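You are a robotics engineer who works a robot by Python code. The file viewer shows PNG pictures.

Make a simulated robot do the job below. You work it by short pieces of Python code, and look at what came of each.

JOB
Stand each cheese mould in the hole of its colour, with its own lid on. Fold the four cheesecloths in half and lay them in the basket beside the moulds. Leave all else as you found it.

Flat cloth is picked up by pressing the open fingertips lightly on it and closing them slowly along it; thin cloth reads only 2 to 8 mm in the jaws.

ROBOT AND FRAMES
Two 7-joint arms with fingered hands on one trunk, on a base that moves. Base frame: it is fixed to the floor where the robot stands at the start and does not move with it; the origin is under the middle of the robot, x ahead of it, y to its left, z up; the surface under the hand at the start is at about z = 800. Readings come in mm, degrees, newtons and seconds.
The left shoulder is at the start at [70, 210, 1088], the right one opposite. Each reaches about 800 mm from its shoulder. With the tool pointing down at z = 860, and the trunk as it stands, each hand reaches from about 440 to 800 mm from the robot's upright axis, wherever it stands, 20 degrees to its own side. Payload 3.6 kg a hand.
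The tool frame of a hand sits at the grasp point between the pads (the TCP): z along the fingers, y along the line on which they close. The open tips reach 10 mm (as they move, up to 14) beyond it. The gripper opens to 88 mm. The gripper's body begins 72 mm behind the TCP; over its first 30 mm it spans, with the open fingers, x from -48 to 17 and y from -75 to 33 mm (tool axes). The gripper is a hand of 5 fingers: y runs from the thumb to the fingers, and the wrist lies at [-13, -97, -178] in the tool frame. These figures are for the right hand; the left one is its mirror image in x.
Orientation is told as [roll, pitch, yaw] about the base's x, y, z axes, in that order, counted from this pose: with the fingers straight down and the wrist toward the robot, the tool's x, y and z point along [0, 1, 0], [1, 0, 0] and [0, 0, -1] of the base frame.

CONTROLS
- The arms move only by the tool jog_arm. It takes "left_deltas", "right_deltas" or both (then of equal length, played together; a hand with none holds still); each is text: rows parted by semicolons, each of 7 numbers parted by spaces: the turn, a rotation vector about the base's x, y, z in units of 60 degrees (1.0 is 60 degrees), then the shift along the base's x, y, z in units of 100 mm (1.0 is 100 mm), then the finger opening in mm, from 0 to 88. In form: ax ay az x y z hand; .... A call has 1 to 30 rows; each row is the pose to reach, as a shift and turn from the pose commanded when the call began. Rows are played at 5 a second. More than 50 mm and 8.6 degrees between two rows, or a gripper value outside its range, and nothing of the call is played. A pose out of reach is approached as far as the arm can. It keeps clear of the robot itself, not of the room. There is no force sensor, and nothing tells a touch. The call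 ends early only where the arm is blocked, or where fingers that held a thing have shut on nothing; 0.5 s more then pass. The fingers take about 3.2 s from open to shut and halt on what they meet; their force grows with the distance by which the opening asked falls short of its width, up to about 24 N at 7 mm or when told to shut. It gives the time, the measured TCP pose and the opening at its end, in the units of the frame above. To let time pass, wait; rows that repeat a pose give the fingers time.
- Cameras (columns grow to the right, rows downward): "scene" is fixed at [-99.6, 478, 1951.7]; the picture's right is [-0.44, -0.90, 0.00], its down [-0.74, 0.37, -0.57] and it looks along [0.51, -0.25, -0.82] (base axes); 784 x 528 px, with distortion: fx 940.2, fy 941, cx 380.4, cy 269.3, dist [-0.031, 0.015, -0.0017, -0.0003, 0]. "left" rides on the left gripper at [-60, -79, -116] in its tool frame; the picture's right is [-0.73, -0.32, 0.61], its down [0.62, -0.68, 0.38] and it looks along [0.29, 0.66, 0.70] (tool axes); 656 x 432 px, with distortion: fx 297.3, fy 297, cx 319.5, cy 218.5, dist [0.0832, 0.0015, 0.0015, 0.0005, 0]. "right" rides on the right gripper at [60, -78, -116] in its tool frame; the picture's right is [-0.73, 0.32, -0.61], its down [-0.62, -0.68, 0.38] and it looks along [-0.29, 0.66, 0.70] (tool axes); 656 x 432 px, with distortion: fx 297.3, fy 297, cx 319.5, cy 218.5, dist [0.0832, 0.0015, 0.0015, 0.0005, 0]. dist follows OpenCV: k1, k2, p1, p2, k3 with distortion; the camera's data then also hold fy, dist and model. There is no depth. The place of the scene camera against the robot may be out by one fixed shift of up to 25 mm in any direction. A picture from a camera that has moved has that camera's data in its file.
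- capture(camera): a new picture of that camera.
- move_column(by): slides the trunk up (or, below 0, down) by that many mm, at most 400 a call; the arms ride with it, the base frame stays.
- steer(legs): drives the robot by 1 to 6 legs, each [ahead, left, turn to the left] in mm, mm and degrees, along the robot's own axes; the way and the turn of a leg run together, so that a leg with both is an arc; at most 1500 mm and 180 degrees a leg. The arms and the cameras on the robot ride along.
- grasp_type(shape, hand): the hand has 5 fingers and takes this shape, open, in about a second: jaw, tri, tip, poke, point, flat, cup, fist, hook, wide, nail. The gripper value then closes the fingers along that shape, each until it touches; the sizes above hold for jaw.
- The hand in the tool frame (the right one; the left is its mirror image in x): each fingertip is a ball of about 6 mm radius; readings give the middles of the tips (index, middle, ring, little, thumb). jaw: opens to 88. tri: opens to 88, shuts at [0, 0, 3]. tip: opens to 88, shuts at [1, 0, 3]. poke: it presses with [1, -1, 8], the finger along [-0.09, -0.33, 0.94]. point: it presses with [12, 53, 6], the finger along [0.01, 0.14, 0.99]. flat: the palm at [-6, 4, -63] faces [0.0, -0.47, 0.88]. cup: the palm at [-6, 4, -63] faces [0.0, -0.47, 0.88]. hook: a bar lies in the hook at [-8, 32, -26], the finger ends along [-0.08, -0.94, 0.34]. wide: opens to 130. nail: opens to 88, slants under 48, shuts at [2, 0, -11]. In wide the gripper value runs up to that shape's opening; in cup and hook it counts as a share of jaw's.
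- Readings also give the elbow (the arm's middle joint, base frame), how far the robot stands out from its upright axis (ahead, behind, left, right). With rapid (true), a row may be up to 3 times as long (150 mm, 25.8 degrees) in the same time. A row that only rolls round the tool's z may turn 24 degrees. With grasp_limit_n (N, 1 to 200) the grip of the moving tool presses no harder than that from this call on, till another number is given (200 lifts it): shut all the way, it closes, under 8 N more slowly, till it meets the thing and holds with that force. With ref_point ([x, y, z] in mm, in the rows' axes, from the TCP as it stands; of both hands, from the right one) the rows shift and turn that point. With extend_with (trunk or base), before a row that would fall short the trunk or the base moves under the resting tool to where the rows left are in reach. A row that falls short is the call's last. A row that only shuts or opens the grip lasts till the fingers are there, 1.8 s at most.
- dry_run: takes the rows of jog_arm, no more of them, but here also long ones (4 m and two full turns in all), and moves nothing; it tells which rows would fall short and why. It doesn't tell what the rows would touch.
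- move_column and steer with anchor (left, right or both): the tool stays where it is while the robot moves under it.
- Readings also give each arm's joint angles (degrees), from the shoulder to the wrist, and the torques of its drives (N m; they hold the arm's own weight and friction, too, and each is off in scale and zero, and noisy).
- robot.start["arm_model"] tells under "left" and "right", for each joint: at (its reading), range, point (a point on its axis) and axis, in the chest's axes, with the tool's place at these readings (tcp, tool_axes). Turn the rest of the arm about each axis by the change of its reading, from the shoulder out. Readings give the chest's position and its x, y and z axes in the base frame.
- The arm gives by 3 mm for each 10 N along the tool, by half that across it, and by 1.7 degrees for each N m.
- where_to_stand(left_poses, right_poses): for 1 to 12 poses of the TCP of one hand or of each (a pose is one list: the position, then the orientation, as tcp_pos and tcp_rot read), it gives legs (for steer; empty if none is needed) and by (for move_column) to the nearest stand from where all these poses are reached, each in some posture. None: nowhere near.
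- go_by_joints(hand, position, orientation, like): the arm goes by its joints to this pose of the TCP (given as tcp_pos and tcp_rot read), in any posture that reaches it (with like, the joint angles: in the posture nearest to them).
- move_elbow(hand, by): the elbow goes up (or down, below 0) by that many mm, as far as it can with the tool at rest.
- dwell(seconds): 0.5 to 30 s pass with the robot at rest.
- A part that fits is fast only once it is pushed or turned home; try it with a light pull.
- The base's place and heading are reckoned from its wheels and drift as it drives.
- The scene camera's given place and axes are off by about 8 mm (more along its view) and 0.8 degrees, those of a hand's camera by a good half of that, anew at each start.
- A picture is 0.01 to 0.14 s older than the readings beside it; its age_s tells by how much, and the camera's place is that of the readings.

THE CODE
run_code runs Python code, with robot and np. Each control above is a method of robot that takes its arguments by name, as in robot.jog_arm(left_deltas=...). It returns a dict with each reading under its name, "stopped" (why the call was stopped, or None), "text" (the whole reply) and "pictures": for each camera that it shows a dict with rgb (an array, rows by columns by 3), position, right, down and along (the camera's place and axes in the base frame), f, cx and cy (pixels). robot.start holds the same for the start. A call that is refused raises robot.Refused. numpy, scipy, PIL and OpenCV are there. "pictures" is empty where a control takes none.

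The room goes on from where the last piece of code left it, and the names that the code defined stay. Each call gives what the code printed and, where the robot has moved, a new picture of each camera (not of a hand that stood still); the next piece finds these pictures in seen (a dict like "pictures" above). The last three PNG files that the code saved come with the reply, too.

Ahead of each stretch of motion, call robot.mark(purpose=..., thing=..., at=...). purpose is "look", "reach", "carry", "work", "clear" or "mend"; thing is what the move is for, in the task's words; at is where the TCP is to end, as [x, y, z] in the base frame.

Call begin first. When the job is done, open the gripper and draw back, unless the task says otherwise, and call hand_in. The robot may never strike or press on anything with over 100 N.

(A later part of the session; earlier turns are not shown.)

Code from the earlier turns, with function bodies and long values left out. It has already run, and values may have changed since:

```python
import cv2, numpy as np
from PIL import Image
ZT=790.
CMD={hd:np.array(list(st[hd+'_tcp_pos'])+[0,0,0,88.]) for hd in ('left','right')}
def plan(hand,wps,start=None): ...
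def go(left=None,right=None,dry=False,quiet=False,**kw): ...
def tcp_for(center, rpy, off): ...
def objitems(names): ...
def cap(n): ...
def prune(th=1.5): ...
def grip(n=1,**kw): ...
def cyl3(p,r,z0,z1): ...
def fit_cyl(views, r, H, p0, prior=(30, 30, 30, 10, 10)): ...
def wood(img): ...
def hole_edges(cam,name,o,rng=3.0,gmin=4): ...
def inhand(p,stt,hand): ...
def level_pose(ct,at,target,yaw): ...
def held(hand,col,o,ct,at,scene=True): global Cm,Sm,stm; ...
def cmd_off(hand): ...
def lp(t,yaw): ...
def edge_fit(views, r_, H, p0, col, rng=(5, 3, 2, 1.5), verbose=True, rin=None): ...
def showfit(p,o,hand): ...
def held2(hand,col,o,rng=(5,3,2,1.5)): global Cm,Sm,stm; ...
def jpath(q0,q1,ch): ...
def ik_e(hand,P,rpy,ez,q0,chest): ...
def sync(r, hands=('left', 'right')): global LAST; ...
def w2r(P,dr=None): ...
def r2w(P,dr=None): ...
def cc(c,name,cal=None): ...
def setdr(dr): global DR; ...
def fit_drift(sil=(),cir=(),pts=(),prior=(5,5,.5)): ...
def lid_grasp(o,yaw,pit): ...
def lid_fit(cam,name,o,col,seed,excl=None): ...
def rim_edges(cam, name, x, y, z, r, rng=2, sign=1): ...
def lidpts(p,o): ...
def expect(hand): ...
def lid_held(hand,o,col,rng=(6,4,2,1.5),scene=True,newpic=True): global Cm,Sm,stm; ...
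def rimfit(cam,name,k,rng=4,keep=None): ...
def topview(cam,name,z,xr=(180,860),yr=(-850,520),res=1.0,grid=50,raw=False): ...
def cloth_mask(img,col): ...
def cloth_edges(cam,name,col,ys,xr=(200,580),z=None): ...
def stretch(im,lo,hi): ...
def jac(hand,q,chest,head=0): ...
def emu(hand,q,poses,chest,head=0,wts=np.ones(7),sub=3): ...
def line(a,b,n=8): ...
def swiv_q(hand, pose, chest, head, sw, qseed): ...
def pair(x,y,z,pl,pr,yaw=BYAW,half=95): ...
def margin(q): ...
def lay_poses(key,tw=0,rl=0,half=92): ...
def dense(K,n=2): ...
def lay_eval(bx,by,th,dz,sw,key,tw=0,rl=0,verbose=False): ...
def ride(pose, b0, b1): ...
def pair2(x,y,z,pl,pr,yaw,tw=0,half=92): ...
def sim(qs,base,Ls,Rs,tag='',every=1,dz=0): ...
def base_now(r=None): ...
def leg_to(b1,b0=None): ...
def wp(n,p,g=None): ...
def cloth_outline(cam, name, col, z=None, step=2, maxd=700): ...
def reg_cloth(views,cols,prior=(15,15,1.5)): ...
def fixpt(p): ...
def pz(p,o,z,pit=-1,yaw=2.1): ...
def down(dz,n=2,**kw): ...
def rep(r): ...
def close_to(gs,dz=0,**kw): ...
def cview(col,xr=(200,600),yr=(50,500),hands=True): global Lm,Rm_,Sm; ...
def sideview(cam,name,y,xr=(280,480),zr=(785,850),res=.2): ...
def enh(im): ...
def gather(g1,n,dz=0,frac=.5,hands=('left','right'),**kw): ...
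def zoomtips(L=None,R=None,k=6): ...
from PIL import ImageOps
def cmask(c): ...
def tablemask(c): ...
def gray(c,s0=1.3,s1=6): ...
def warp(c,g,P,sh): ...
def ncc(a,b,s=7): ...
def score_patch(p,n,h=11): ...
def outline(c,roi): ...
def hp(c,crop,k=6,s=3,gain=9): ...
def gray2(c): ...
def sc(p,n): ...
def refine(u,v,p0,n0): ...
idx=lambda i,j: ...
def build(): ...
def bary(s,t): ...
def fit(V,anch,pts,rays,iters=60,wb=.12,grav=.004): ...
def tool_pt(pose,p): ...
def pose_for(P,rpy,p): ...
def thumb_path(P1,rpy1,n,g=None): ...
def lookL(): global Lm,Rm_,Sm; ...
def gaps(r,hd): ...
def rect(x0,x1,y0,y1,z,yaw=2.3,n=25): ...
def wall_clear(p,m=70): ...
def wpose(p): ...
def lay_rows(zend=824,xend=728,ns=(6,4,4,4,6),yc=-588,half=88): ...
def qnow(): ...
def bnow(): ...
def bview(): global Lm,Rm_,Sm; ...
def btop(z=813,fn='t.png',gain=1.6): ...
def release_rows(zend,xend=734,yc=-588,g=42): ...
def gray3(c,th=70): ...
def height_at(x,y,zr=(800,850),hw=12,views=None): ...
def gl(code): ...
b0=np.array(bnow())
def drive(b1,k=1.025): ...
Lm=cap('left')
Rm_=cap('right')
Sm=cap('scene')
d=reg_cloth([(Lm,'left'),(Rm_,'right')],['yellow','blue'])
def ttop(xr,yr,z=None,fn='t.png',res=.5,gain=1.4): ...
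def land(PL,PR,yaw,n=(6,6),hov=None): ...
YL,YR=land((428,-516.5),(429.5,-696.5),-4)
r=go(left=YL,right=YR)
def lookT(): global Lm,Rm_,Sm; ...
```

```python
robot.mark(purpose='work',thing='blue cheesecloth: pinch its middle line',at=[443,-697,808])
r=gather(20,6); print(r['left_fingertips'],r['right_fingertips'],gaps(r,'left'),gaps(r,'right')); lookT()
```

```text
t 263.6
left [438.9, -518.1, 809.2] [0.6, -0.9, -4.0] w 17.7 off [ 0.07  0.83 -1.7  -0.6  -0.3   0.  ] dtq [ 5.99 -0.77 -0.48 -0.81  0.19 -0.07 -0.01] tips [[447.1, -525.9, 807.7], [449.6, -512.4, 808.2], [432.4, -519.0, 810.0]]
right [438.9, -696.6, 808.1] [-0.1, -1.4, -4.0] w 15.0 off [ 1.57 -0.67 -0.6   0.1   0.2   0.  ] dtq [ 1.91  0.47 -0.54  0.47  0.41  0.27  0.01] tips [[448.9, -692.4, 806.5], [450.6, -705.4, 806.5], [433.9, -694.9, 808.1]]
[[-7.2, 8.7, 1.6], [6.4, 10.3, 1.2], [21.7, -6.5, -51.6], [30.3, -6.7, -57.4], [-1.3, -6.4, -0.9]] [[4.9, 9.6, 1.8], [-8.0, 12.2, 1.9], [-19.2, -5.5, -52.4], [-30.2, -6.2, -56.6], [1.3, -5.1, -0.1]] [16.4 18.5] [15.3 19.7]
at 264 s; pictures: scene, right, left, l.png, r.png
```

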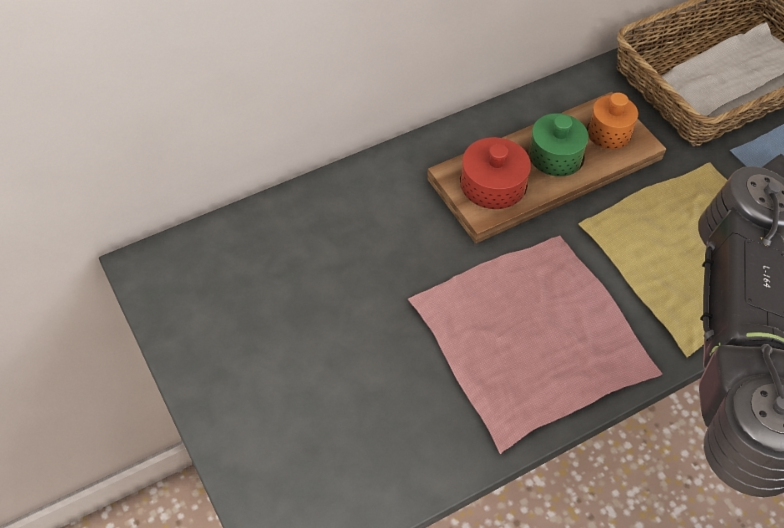

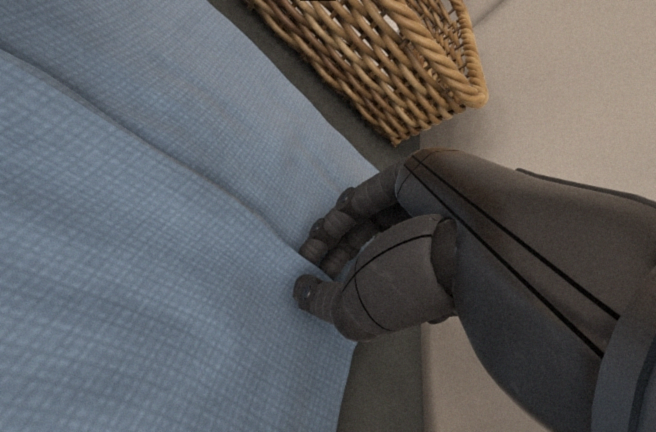

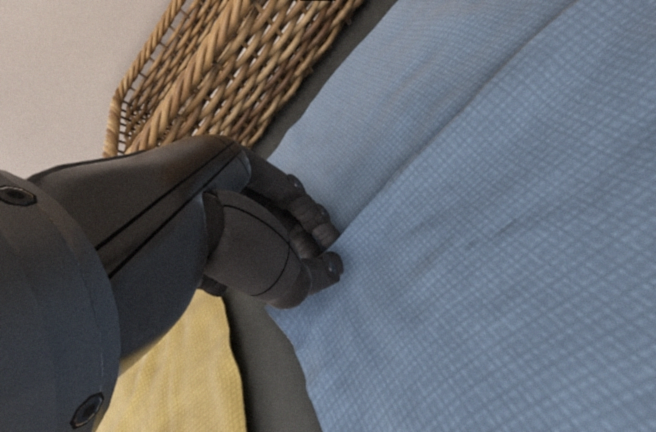

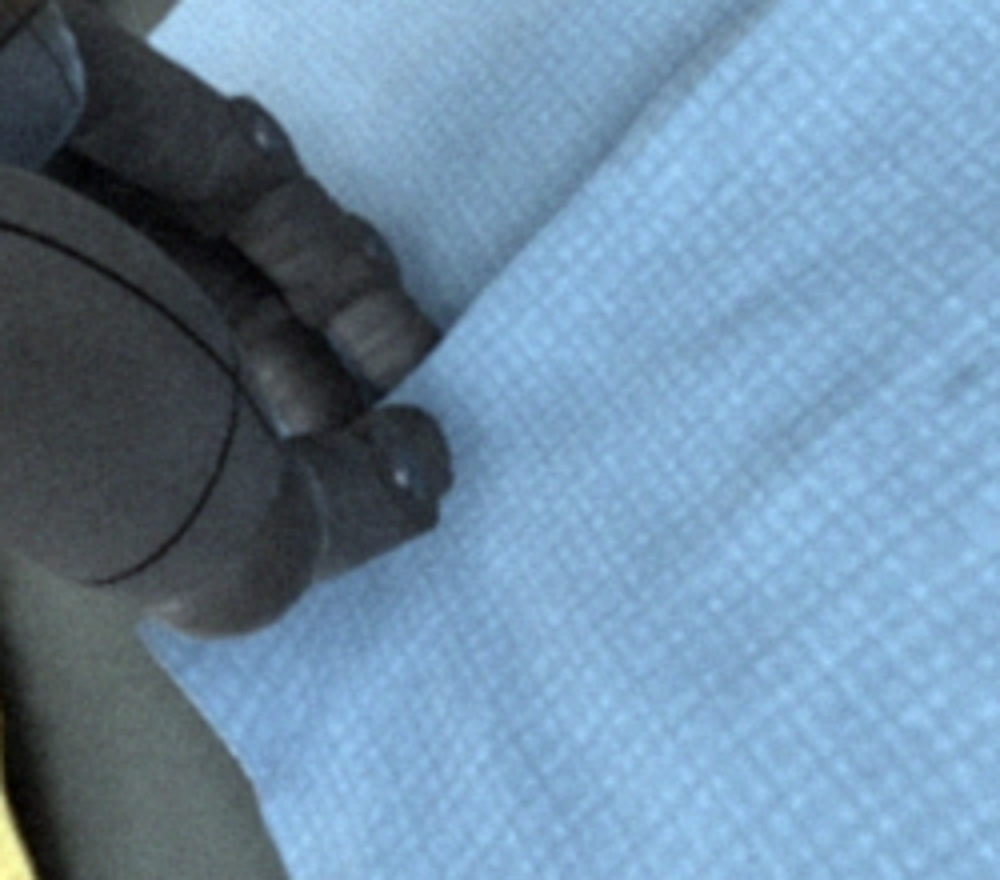

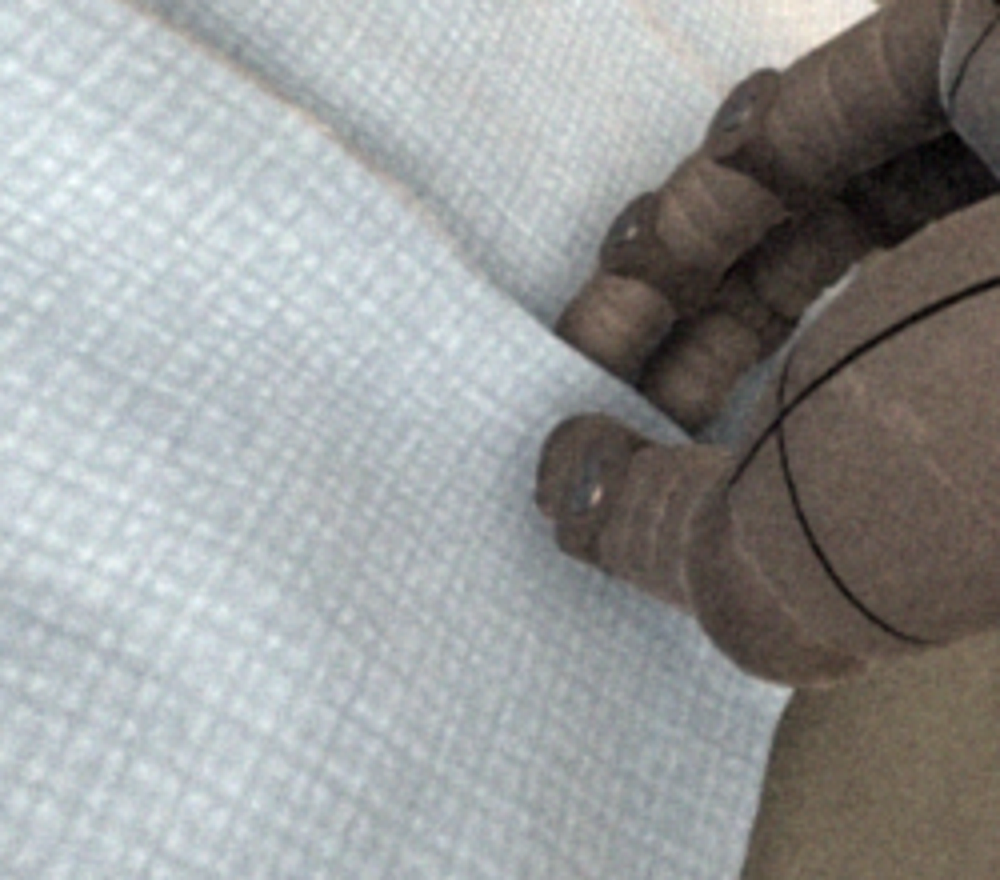

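```python
def finish(dz=(-.5,-.3),dp=(-5,-2),n=5,hands=('left','right')):
    a={}
    for hd,z,p in zip(('left','right'),dz,dp):
        if hd not in hands: continue
        Y=np.tile(CMD[hd],(n,1)); t=np.arange(1,n+1)/n; g0=CMD[hd][6]; yaw=np.radians(CMD[hd][5]); k=np.minimum(1,t*2)
        Y[:,6]=g0*(1-t); Y[:,0]+=.15*g0*t*np.cos(yaw); Y[:,1]+=.15*g0*t*np.sin(yaw); Y[:,2]+=z*k; Y[:,4]+=p*k; a[hd]=Y
    r=go(**a,quiet=True); rep(r); print(r['left_fingertips'],r['right_fingertips'],gaps(r,'left'),gaps(r,'right')); return r
r=finish(); lookT()
```

```text
left [439.0, -518.9, 809.7] [0.2, -5.4, -4.1] w 6.1 off [ 2.97  1.42 -2.7  -0.2  -0.8   0.1 ] dtq [ 4.53  1.   -1.51 -1.92 -0.04 -0.25 -0.03] tips [[443.8, -526.0, 808.4], [445.4, -512.1, 809.2], [433.6, -519.2, 807.8]]
right [441.0, -696.5, 808.4] [-0.1, -3.4, -4.0] w 7.1 off [ 2.47 -0.98 -1.2   0.1   0.2   0.  ] dtq [ 1.23 -1.08  0.17  0.26  0.44  0.46 -0.03] tips [[448.0, -690.5, 807.5], [447.6, -704.3, 806.6], [438.2, -695.2, 808.6]]
[[-6.7, 5.1, 1.8], [7.2, 5.8, 1.1], [21.4, -5.9, -50.1], [29.5, -6.4, -54.4], [-0.7, -5.5, 1.4]] [[6.5, 6.5, 1.3], [-7.3, 7.0, 2.2], [-20.7, -3.8, -54.7], [-31.3, -4.6, -59.3], [1.1, -2.9, -0.4]] [12.2 13.8] [11.  13.2]
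at 266 s; pictures: scene, right, left, l.png, r.png
```

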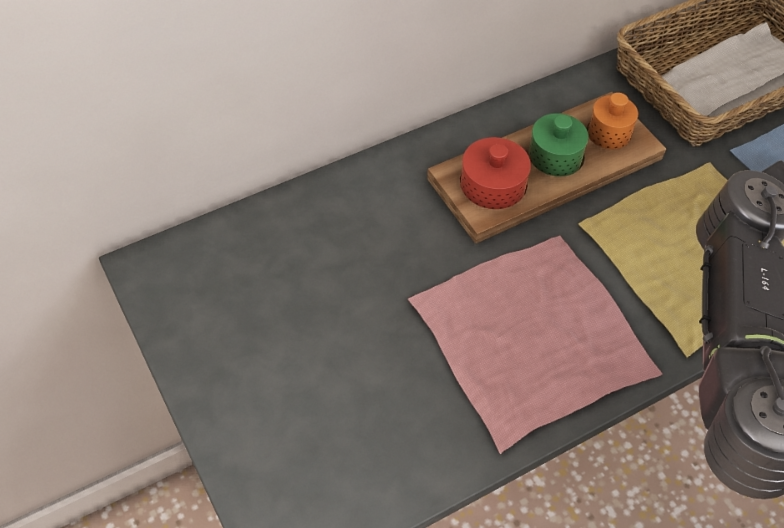

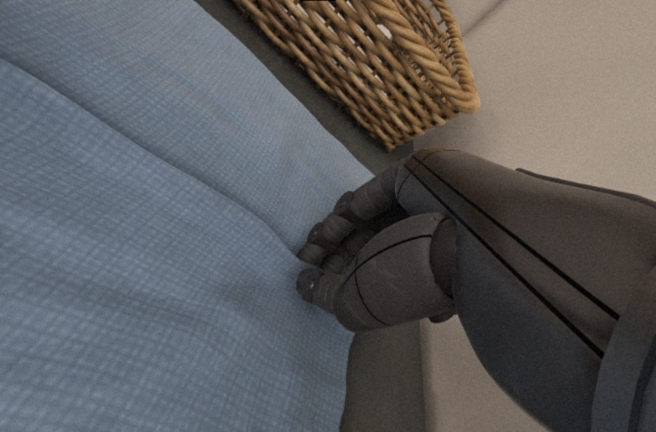

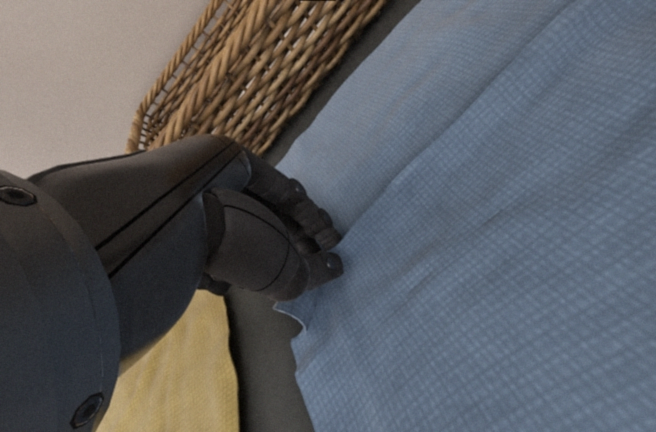

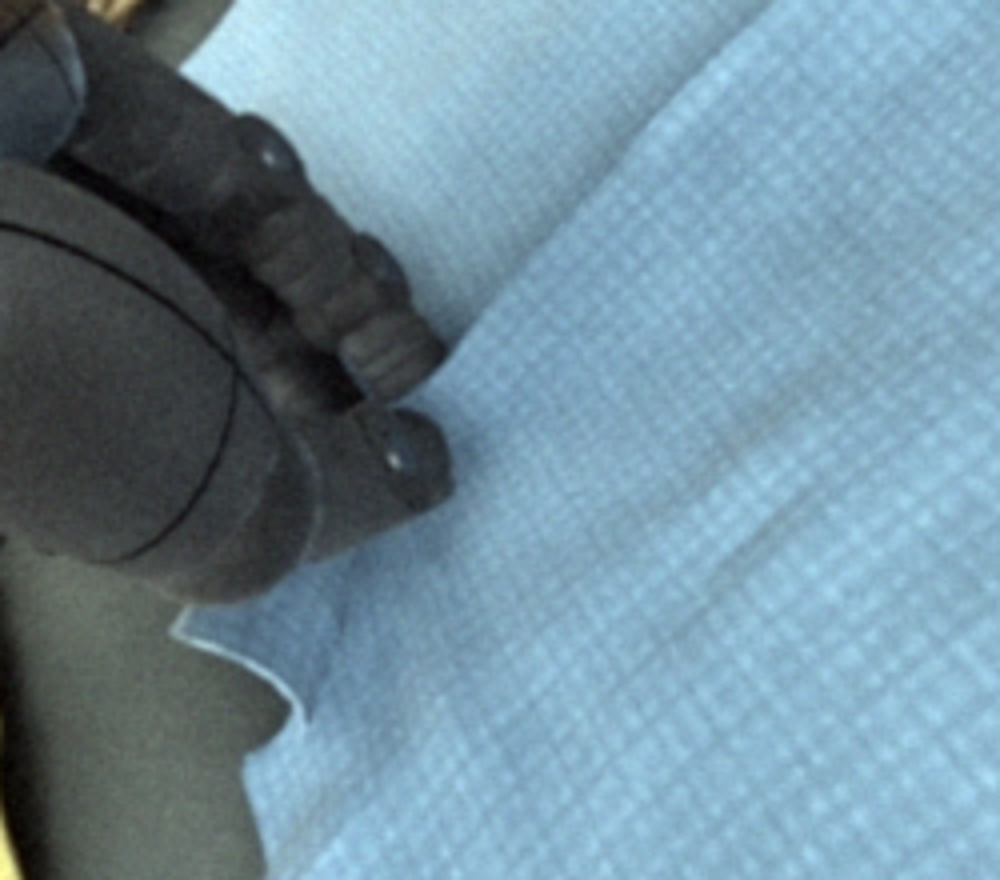

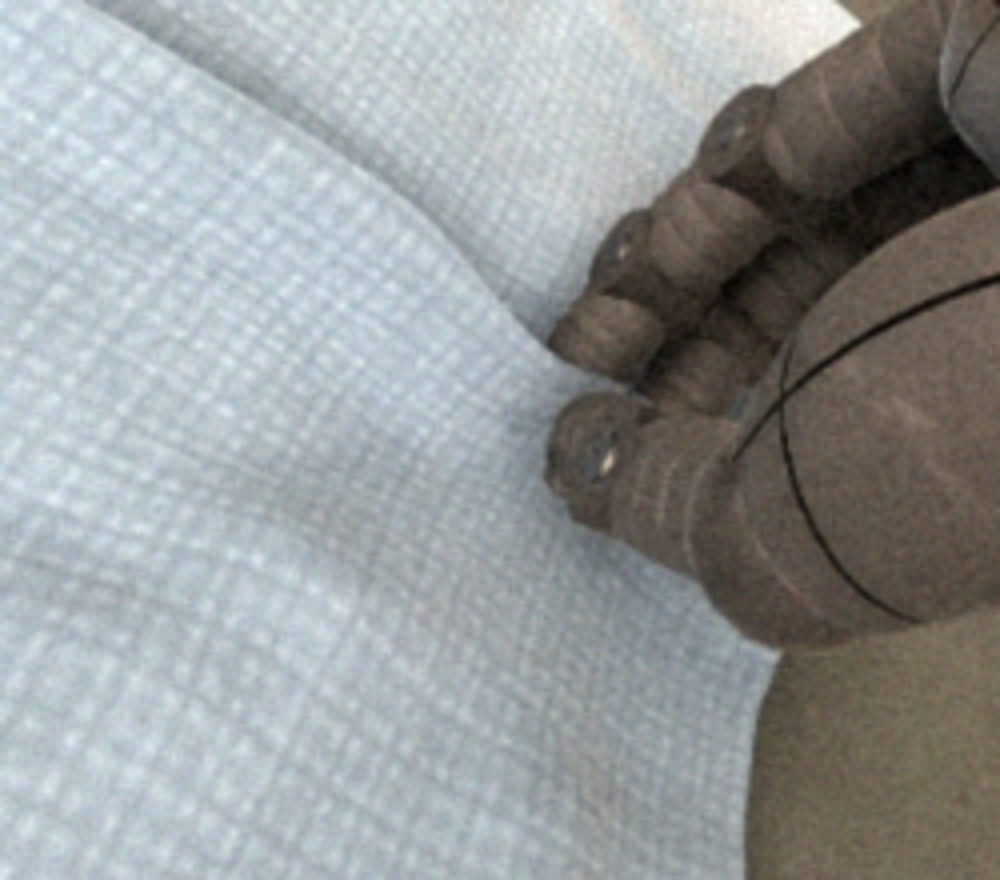

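```python
robot.mark(purpose='work',thing='blue cheesecloth: lift by its middle so it folds in half',at=[444,-692,955])
r=go(left=[(5,CMD['left'][:3]+[0,-1.5,23],None,None)],right=[(5,CMD['right'][:3]+[0,1.5,23],None,None)],quiet=True); rep(r)
print(r['left_fingertips'],r['right_fingertips'],gaps(r,'left'),gaps(r,'right')); lookT()
```

```text
left [441.6, -520.4, 831.7] [0.1, -5.8, -4.0] w 5.1 off [ 0.37  1.42 -1.7  -0.1  -0.4   0.  ] dtq [ 5.96  0.04 -0.23 -1.06 -0.06 -0.11  0.  ] tips [[446.7, -527.6, 829.1], [447.2, -512.4, 830.3], [437.7, -520.7, 830.5]]
right [442.0, -695.4, 830.1] [-0.1, -3.4, -4.0] w 5.4 off [ 1.47 -0.58  0.1   0.1   0.2   0.  ] dtq [ 2.27 -0.41  0.82 -0.56  0.46  0.37  0.05] tips [[449.6, -688.4, 828.4], [447.5, -703.5, 828.4], [438.5, -693.8, 828.6]]
[[-6.8, 5.3, 3.1], [8.4, 4.9, 1.9], [21.1, -4.7, -55.0], [30.5, -3.3, -58.8], [-0.6, -4.0, 0.8]] [[7.5, 7.0, 2.1], [-7.7, 5.9, 2.1], [-21.1, -3.7, -55.2], [-31.3, -4.6, -59.3], [1.4, -3.7, 1.3]] [11.4 12.7] [12.3 13.3]
at 268 s; pictures: scene, right, left, l.png, r.png
```

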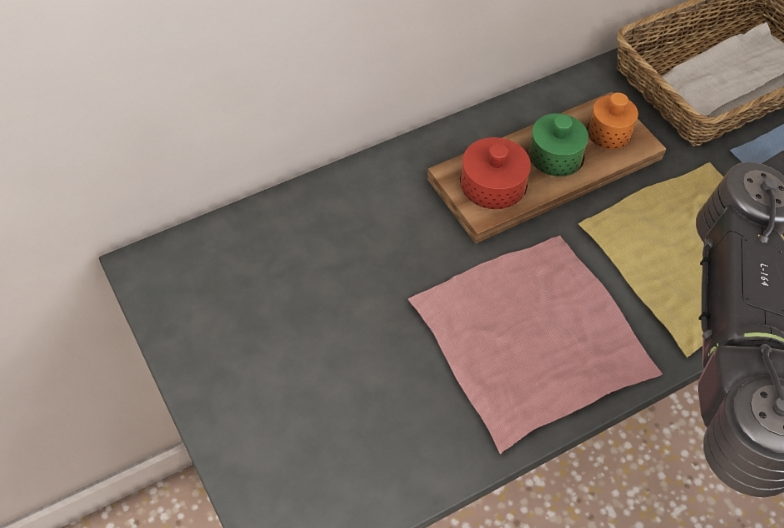

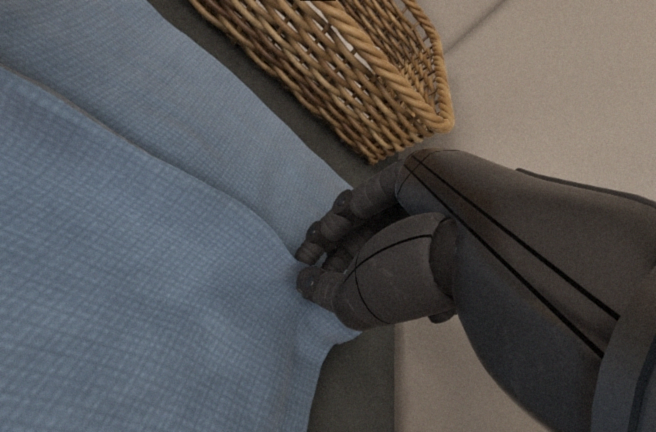

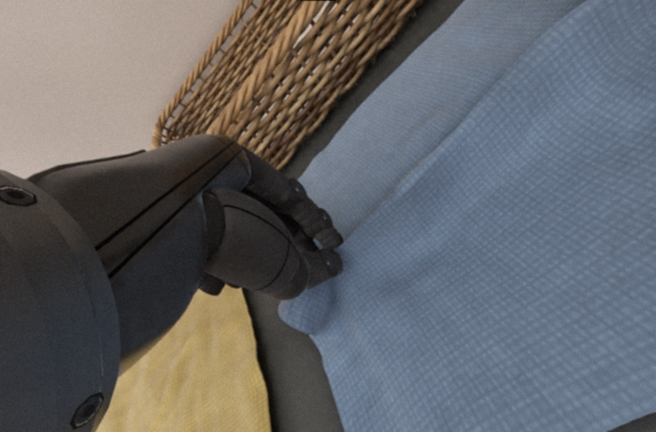

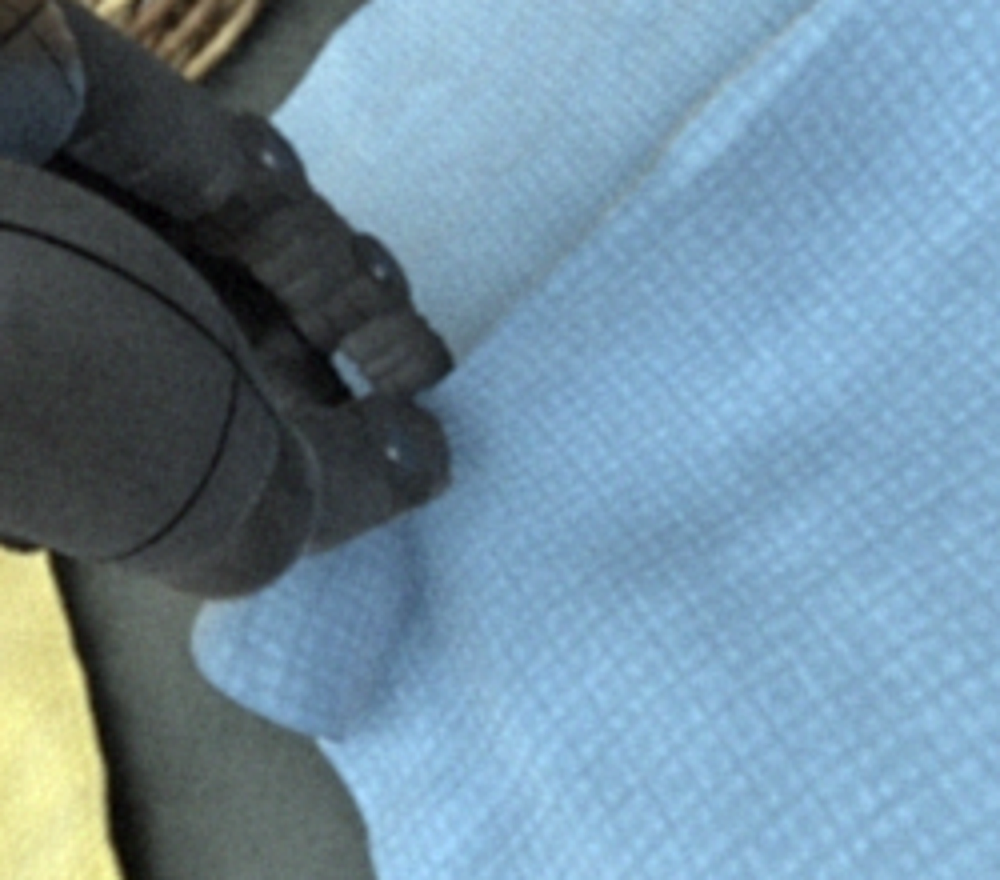

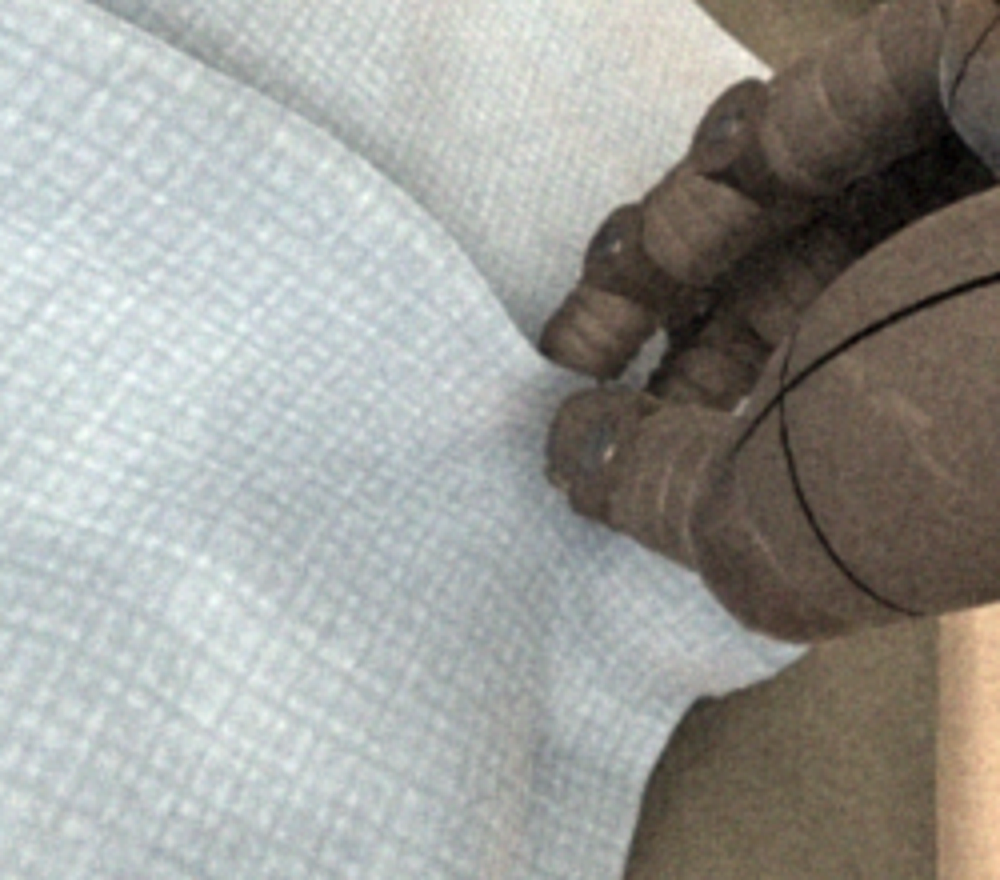

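```python
r=go(left=[(6,[442,-520,888],[0,-11,-4],None)],right=[(6,[444,-694,888],[0,1,-4],None)],quiet=True); rep(r)
print(r['left_fingertips'],r['right_fingertips'],gaps(r,'left'),gaps(r,'right')); lookT()
```

```text
left [441.8, -520.8, 888.5] [0.5, -10.6, -4.1] w 5.1 off [ 0.2  0.8 -0.5 -0.5 -0.4  0.1] dtq [ 6.28  1.07 -0.42 -2.15 -0.02 -0.14 -0.06] tips [[447.1, -528.0, 886.4], [447.5, -512.8, 887.6], [438.0, -521.1, 887.0]]
right [443.3, -693.6, 887.5] [0.0, 0.7, -4.0] w 5.4 off [ 0.7 -0.4  0.5  0.   0.3  0. ] dtq [ 3.48 -0.4   0.12 -0.07  0.49  0.34  0.02] tips [[450.8, -686.6, 885.3], [448.6, -701.7, 885.3], [439.7, -691.9, 886.2]]
[[-6.8, 5.3, 3.1], [8.4, 4.9, 1.9], [21.1, -4.7, -55.0], [30.5, -3.3, -58.8], [-0.6, -4.0, 0.8]] [[7.5, 7.0, 2.1], [-7.7, 5.9, 2.1], [-21.1, -3.7, -55.2], [-31.3, -4.6, -59.3], [1.4, -3.7, 1.3]] [11.4 12.7] [12.3 13.3]
at 269 s; pictures: scene, right, left, l.png, r.png
```

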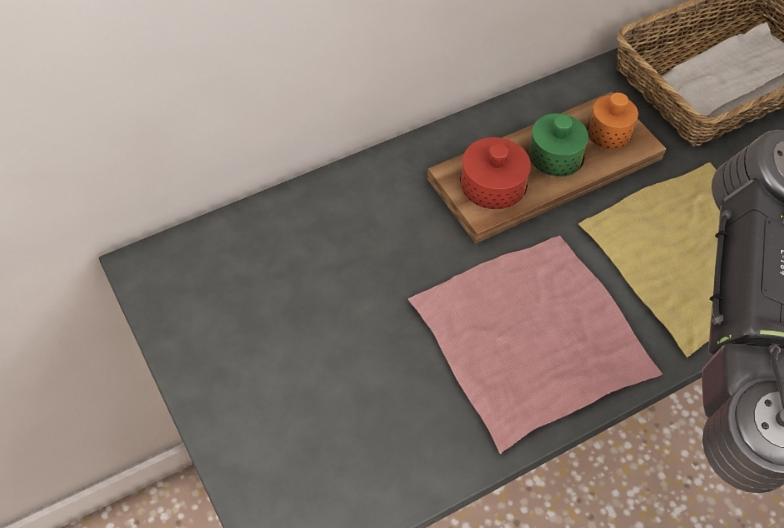

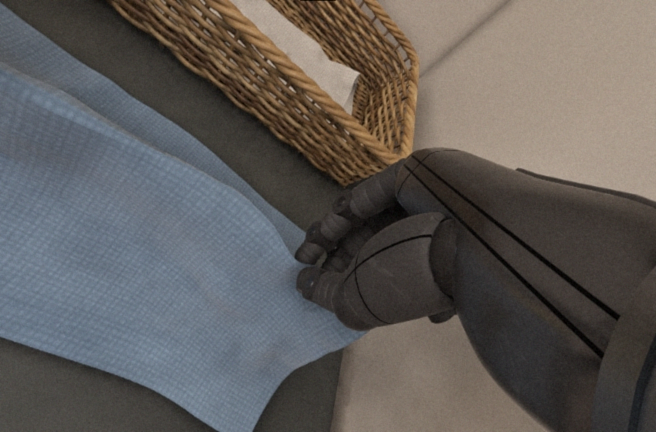

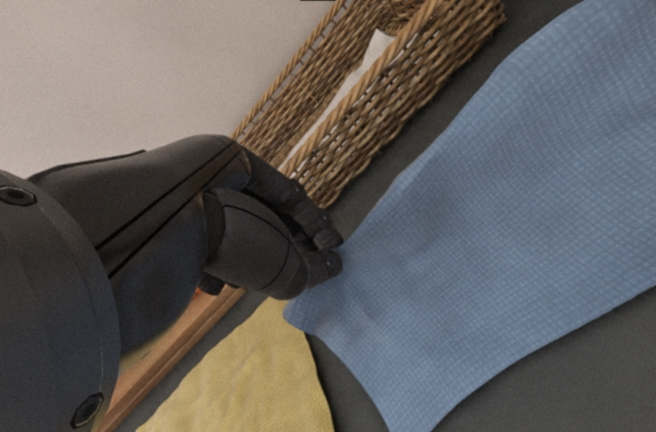

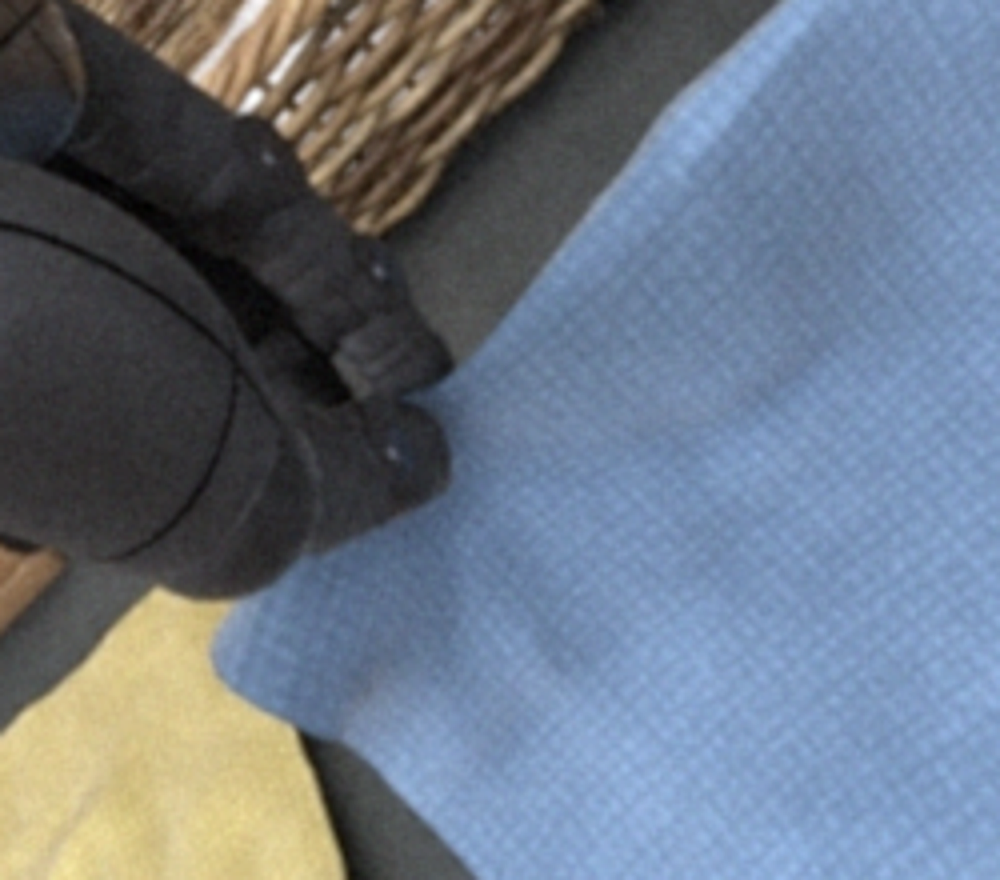

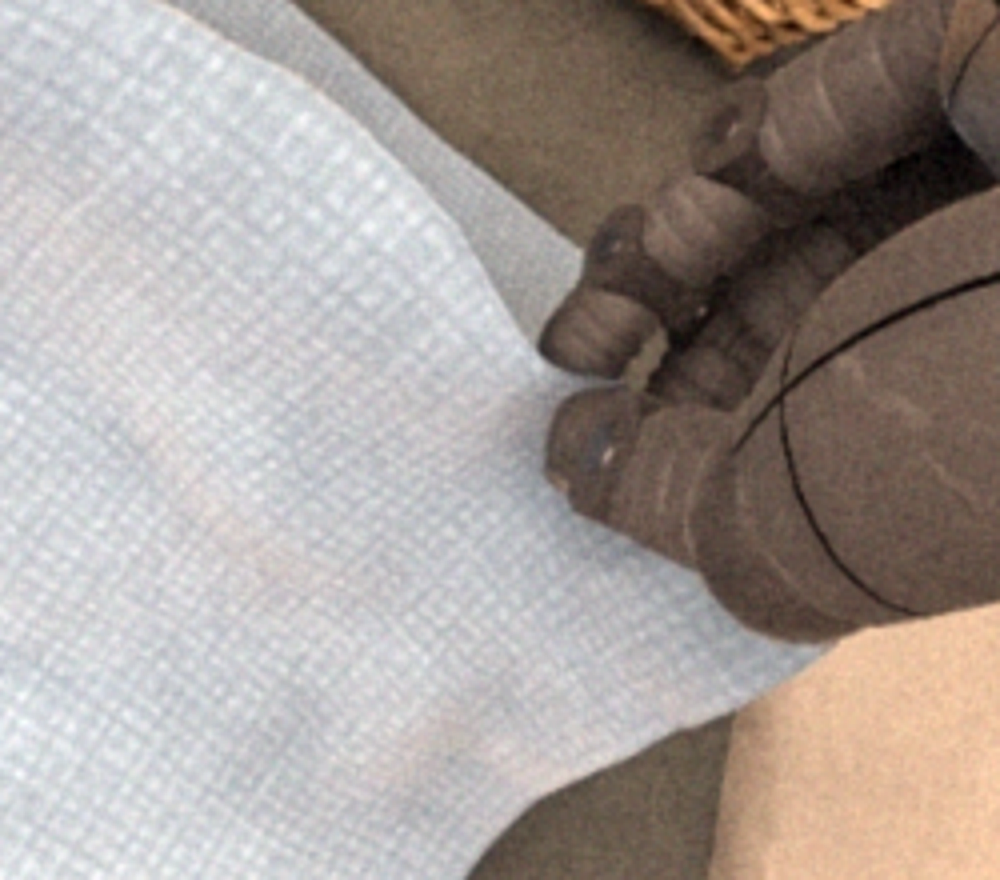

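```python
YL=plan('left',[(7,[438,-516,957],[0,-17,-5],None)]); YR=plan('right',[(7,[440,-690,957],[0,8,-5],None)])
_=sim(qnow(),bnow(),YL[:,:6],YR[:,:6],'lift',7)
r=go(left=YL,right=YR); print(gaps(r,'left'),gaps(r,'right'))
Lm=cap('left'); Rm_=cap('right'); Sm=cap('scene')
Image.fromarray(np.clip(Lm['rgb']*1.5,0,255).astype(np.uint8)).resize((1312,864),Image.BICUBIC).save('l.png'); Image.fromarray(np.clip(Rm_['rgb']*1.5,0,255).astype(np.uint8)).resize((1312,864),Image.BICUBIC).save('r.png')
for k in (CMD['left'],CMD['right']): p=ride(k[:6],bnow(),(84,-196,-21.7)); print(p.round(),r2w(p[:3]).round())
```

```text
lift min wall clearance 69 max err 0.3 0.3
   L [ 111.   -8. -115.   74.   64.  -80.  107.] R [ 105.   35. -107.   60.  103.  -60.    4.] [  75. -662. 1148.] 84
t 271.2 stopped: None base [-81.4, -193.6, -23.7] chest [-77.5, -195.6, 1086.7]
  left [437.3, -517.5, 958.2] [0.4, -16.6, -4.7] w 4.8 cmd [ 438. -516.  957.    0.  -17.   -5.    0.] q [110.1, -8.7, -113.4, 73.2, 63.4, -81.5, 105.5] tq [12.8, 1.51, 4.12, -3.55, -0.56, -0.12, 0.06] elbow [300.0, -208.9, 1179.0]
  right [438.9, -689.6, 957.3] [0.0, 7.7, -5.1] w 5.4 cmd [ 440. -690.  957.    0.    8.   -5.    0.] q [105.2, 36.1, -107.2, 61.1, 101.9, -59.5, 5.2] tq [16.77, -2.37, 4.74, -1.61, -0.32, 0.13, 0.04] elbow [72.0, -661.0, 1148.0]
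[11.4 12.7] [12.3 13.3]
[ 612. -501.  957.    0.  -17.   -3.] [ 599. -517.  957.]
[ 619. -675.  957.    0.    8.   -3.] [ 602. -691.  957.]
at 271 s; pictures: scene, right, left, l.png, r.png
```

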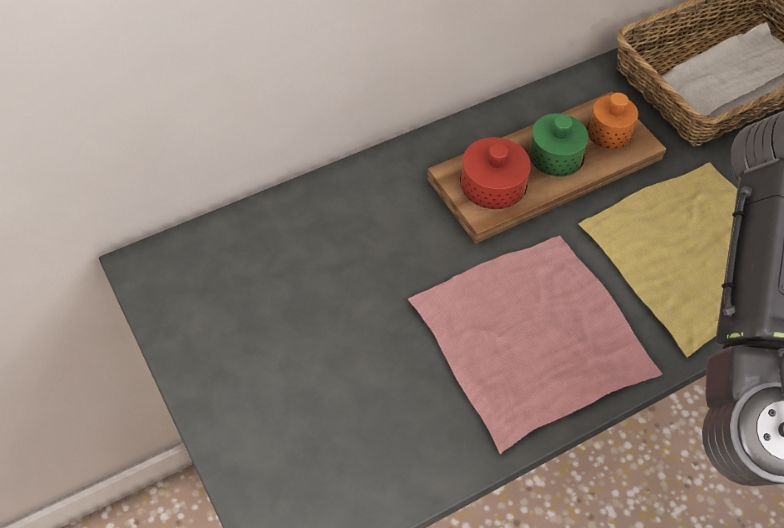

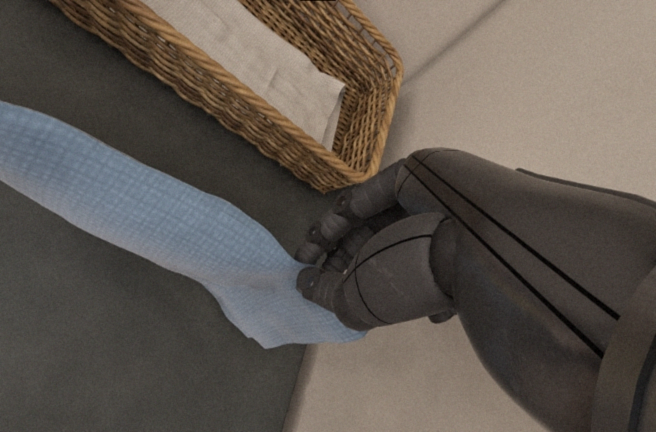

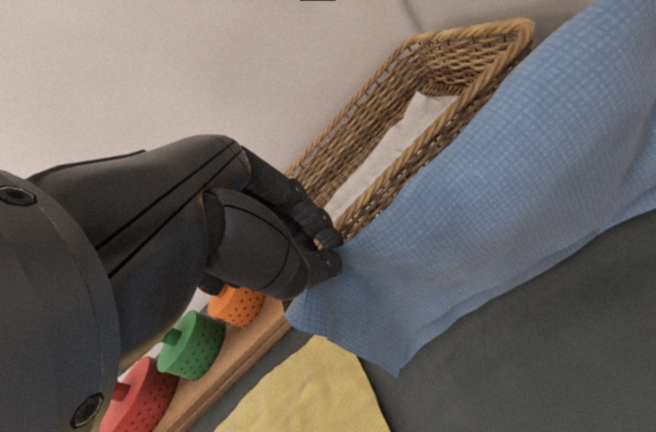

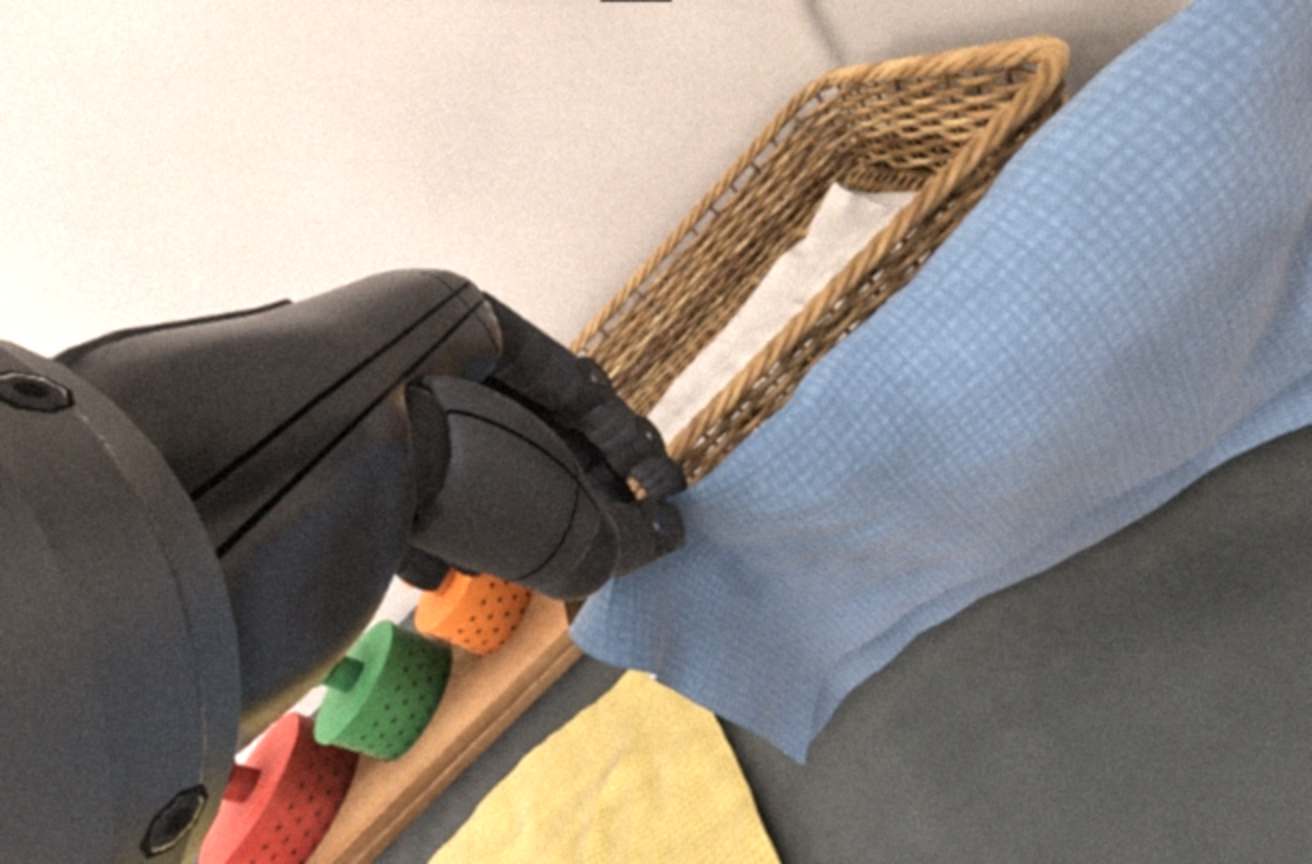

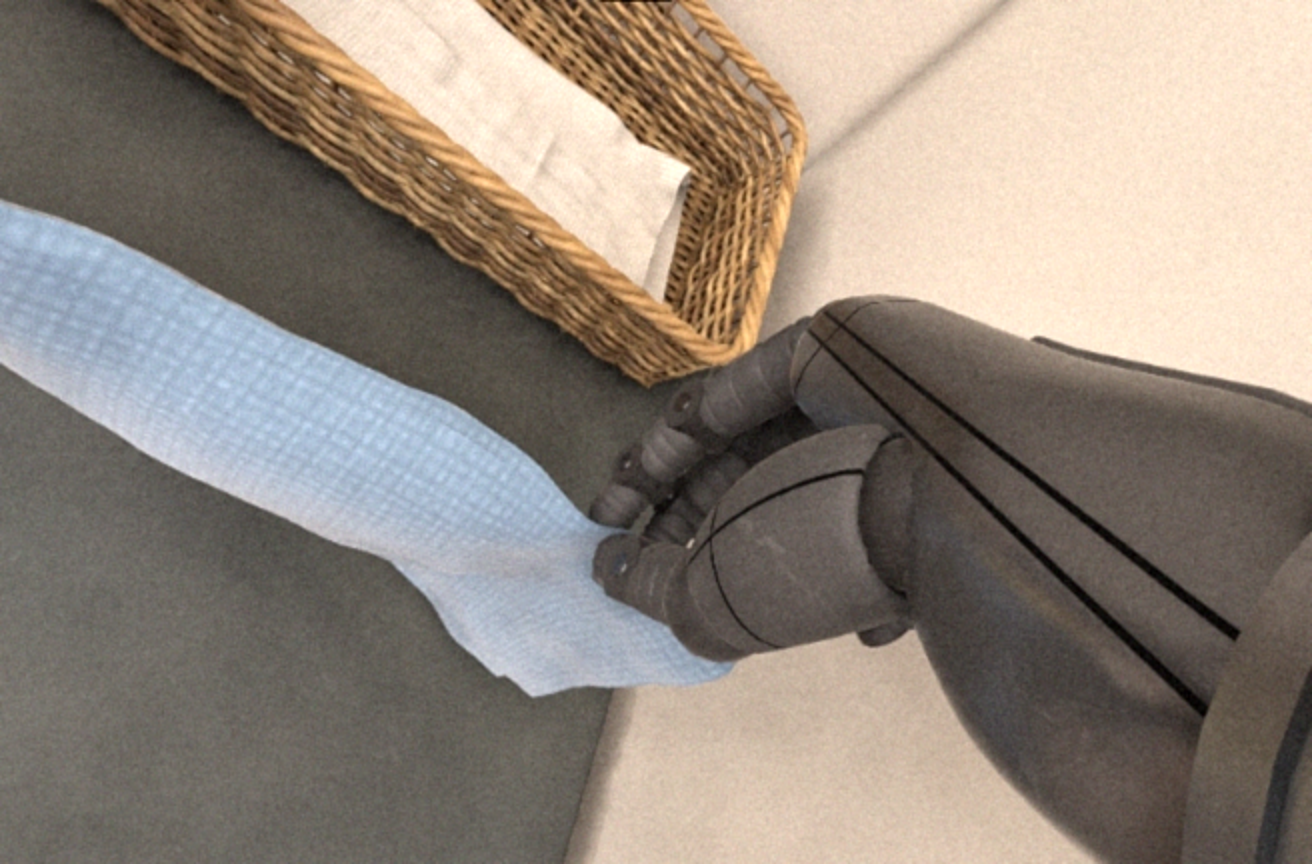

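```python
robot.mark(purpose='carry',thing='folded blue cheesecloth into the basket',at=[748,-660,832])
r=drive((80,-197,-20.6)); print(gaps(r,'left'),gaps(r,'right'))
bview()
```

```text
t 273.4 stopped: None base [80.8, -194.4, -20.5] chest [82.5, -195.8, 1086.6]
  left [615.5, -486.5, 957.0] [0.4, -16.5, -1.3] w 4.8 cmd [ 616.2 -485.   955.8    0.   -16.9   -1.6    0. ] q [110.0, -8.5, -113.4, 73.2, 63.4, -81.5, 105.5] tq [13.59, 1.86, 4.41, -3.13, -0.56, -0.16, 0.12] elbow [459.0, -186.0, 1179.0]
  right [627.1, -658.8, 956.4] [0.0, 7.8, -1.7] w 5.4 cmd [ 628.2 -659.2  956.1    0.     8.1   -1.6    0. ] q [105.1, 36.0, -107.2, 61.0, 102.0, -59.5, 5.1] tq [16.78, -1.2, 4.34, -1.34, -0.33, 0.18, 0.01] elbow [258.0, -652.0, 1147.0]
[11.4 12.7] [12.3 13.3]
at 274 s; pictures: scene, right, left, r.png, l.png
```

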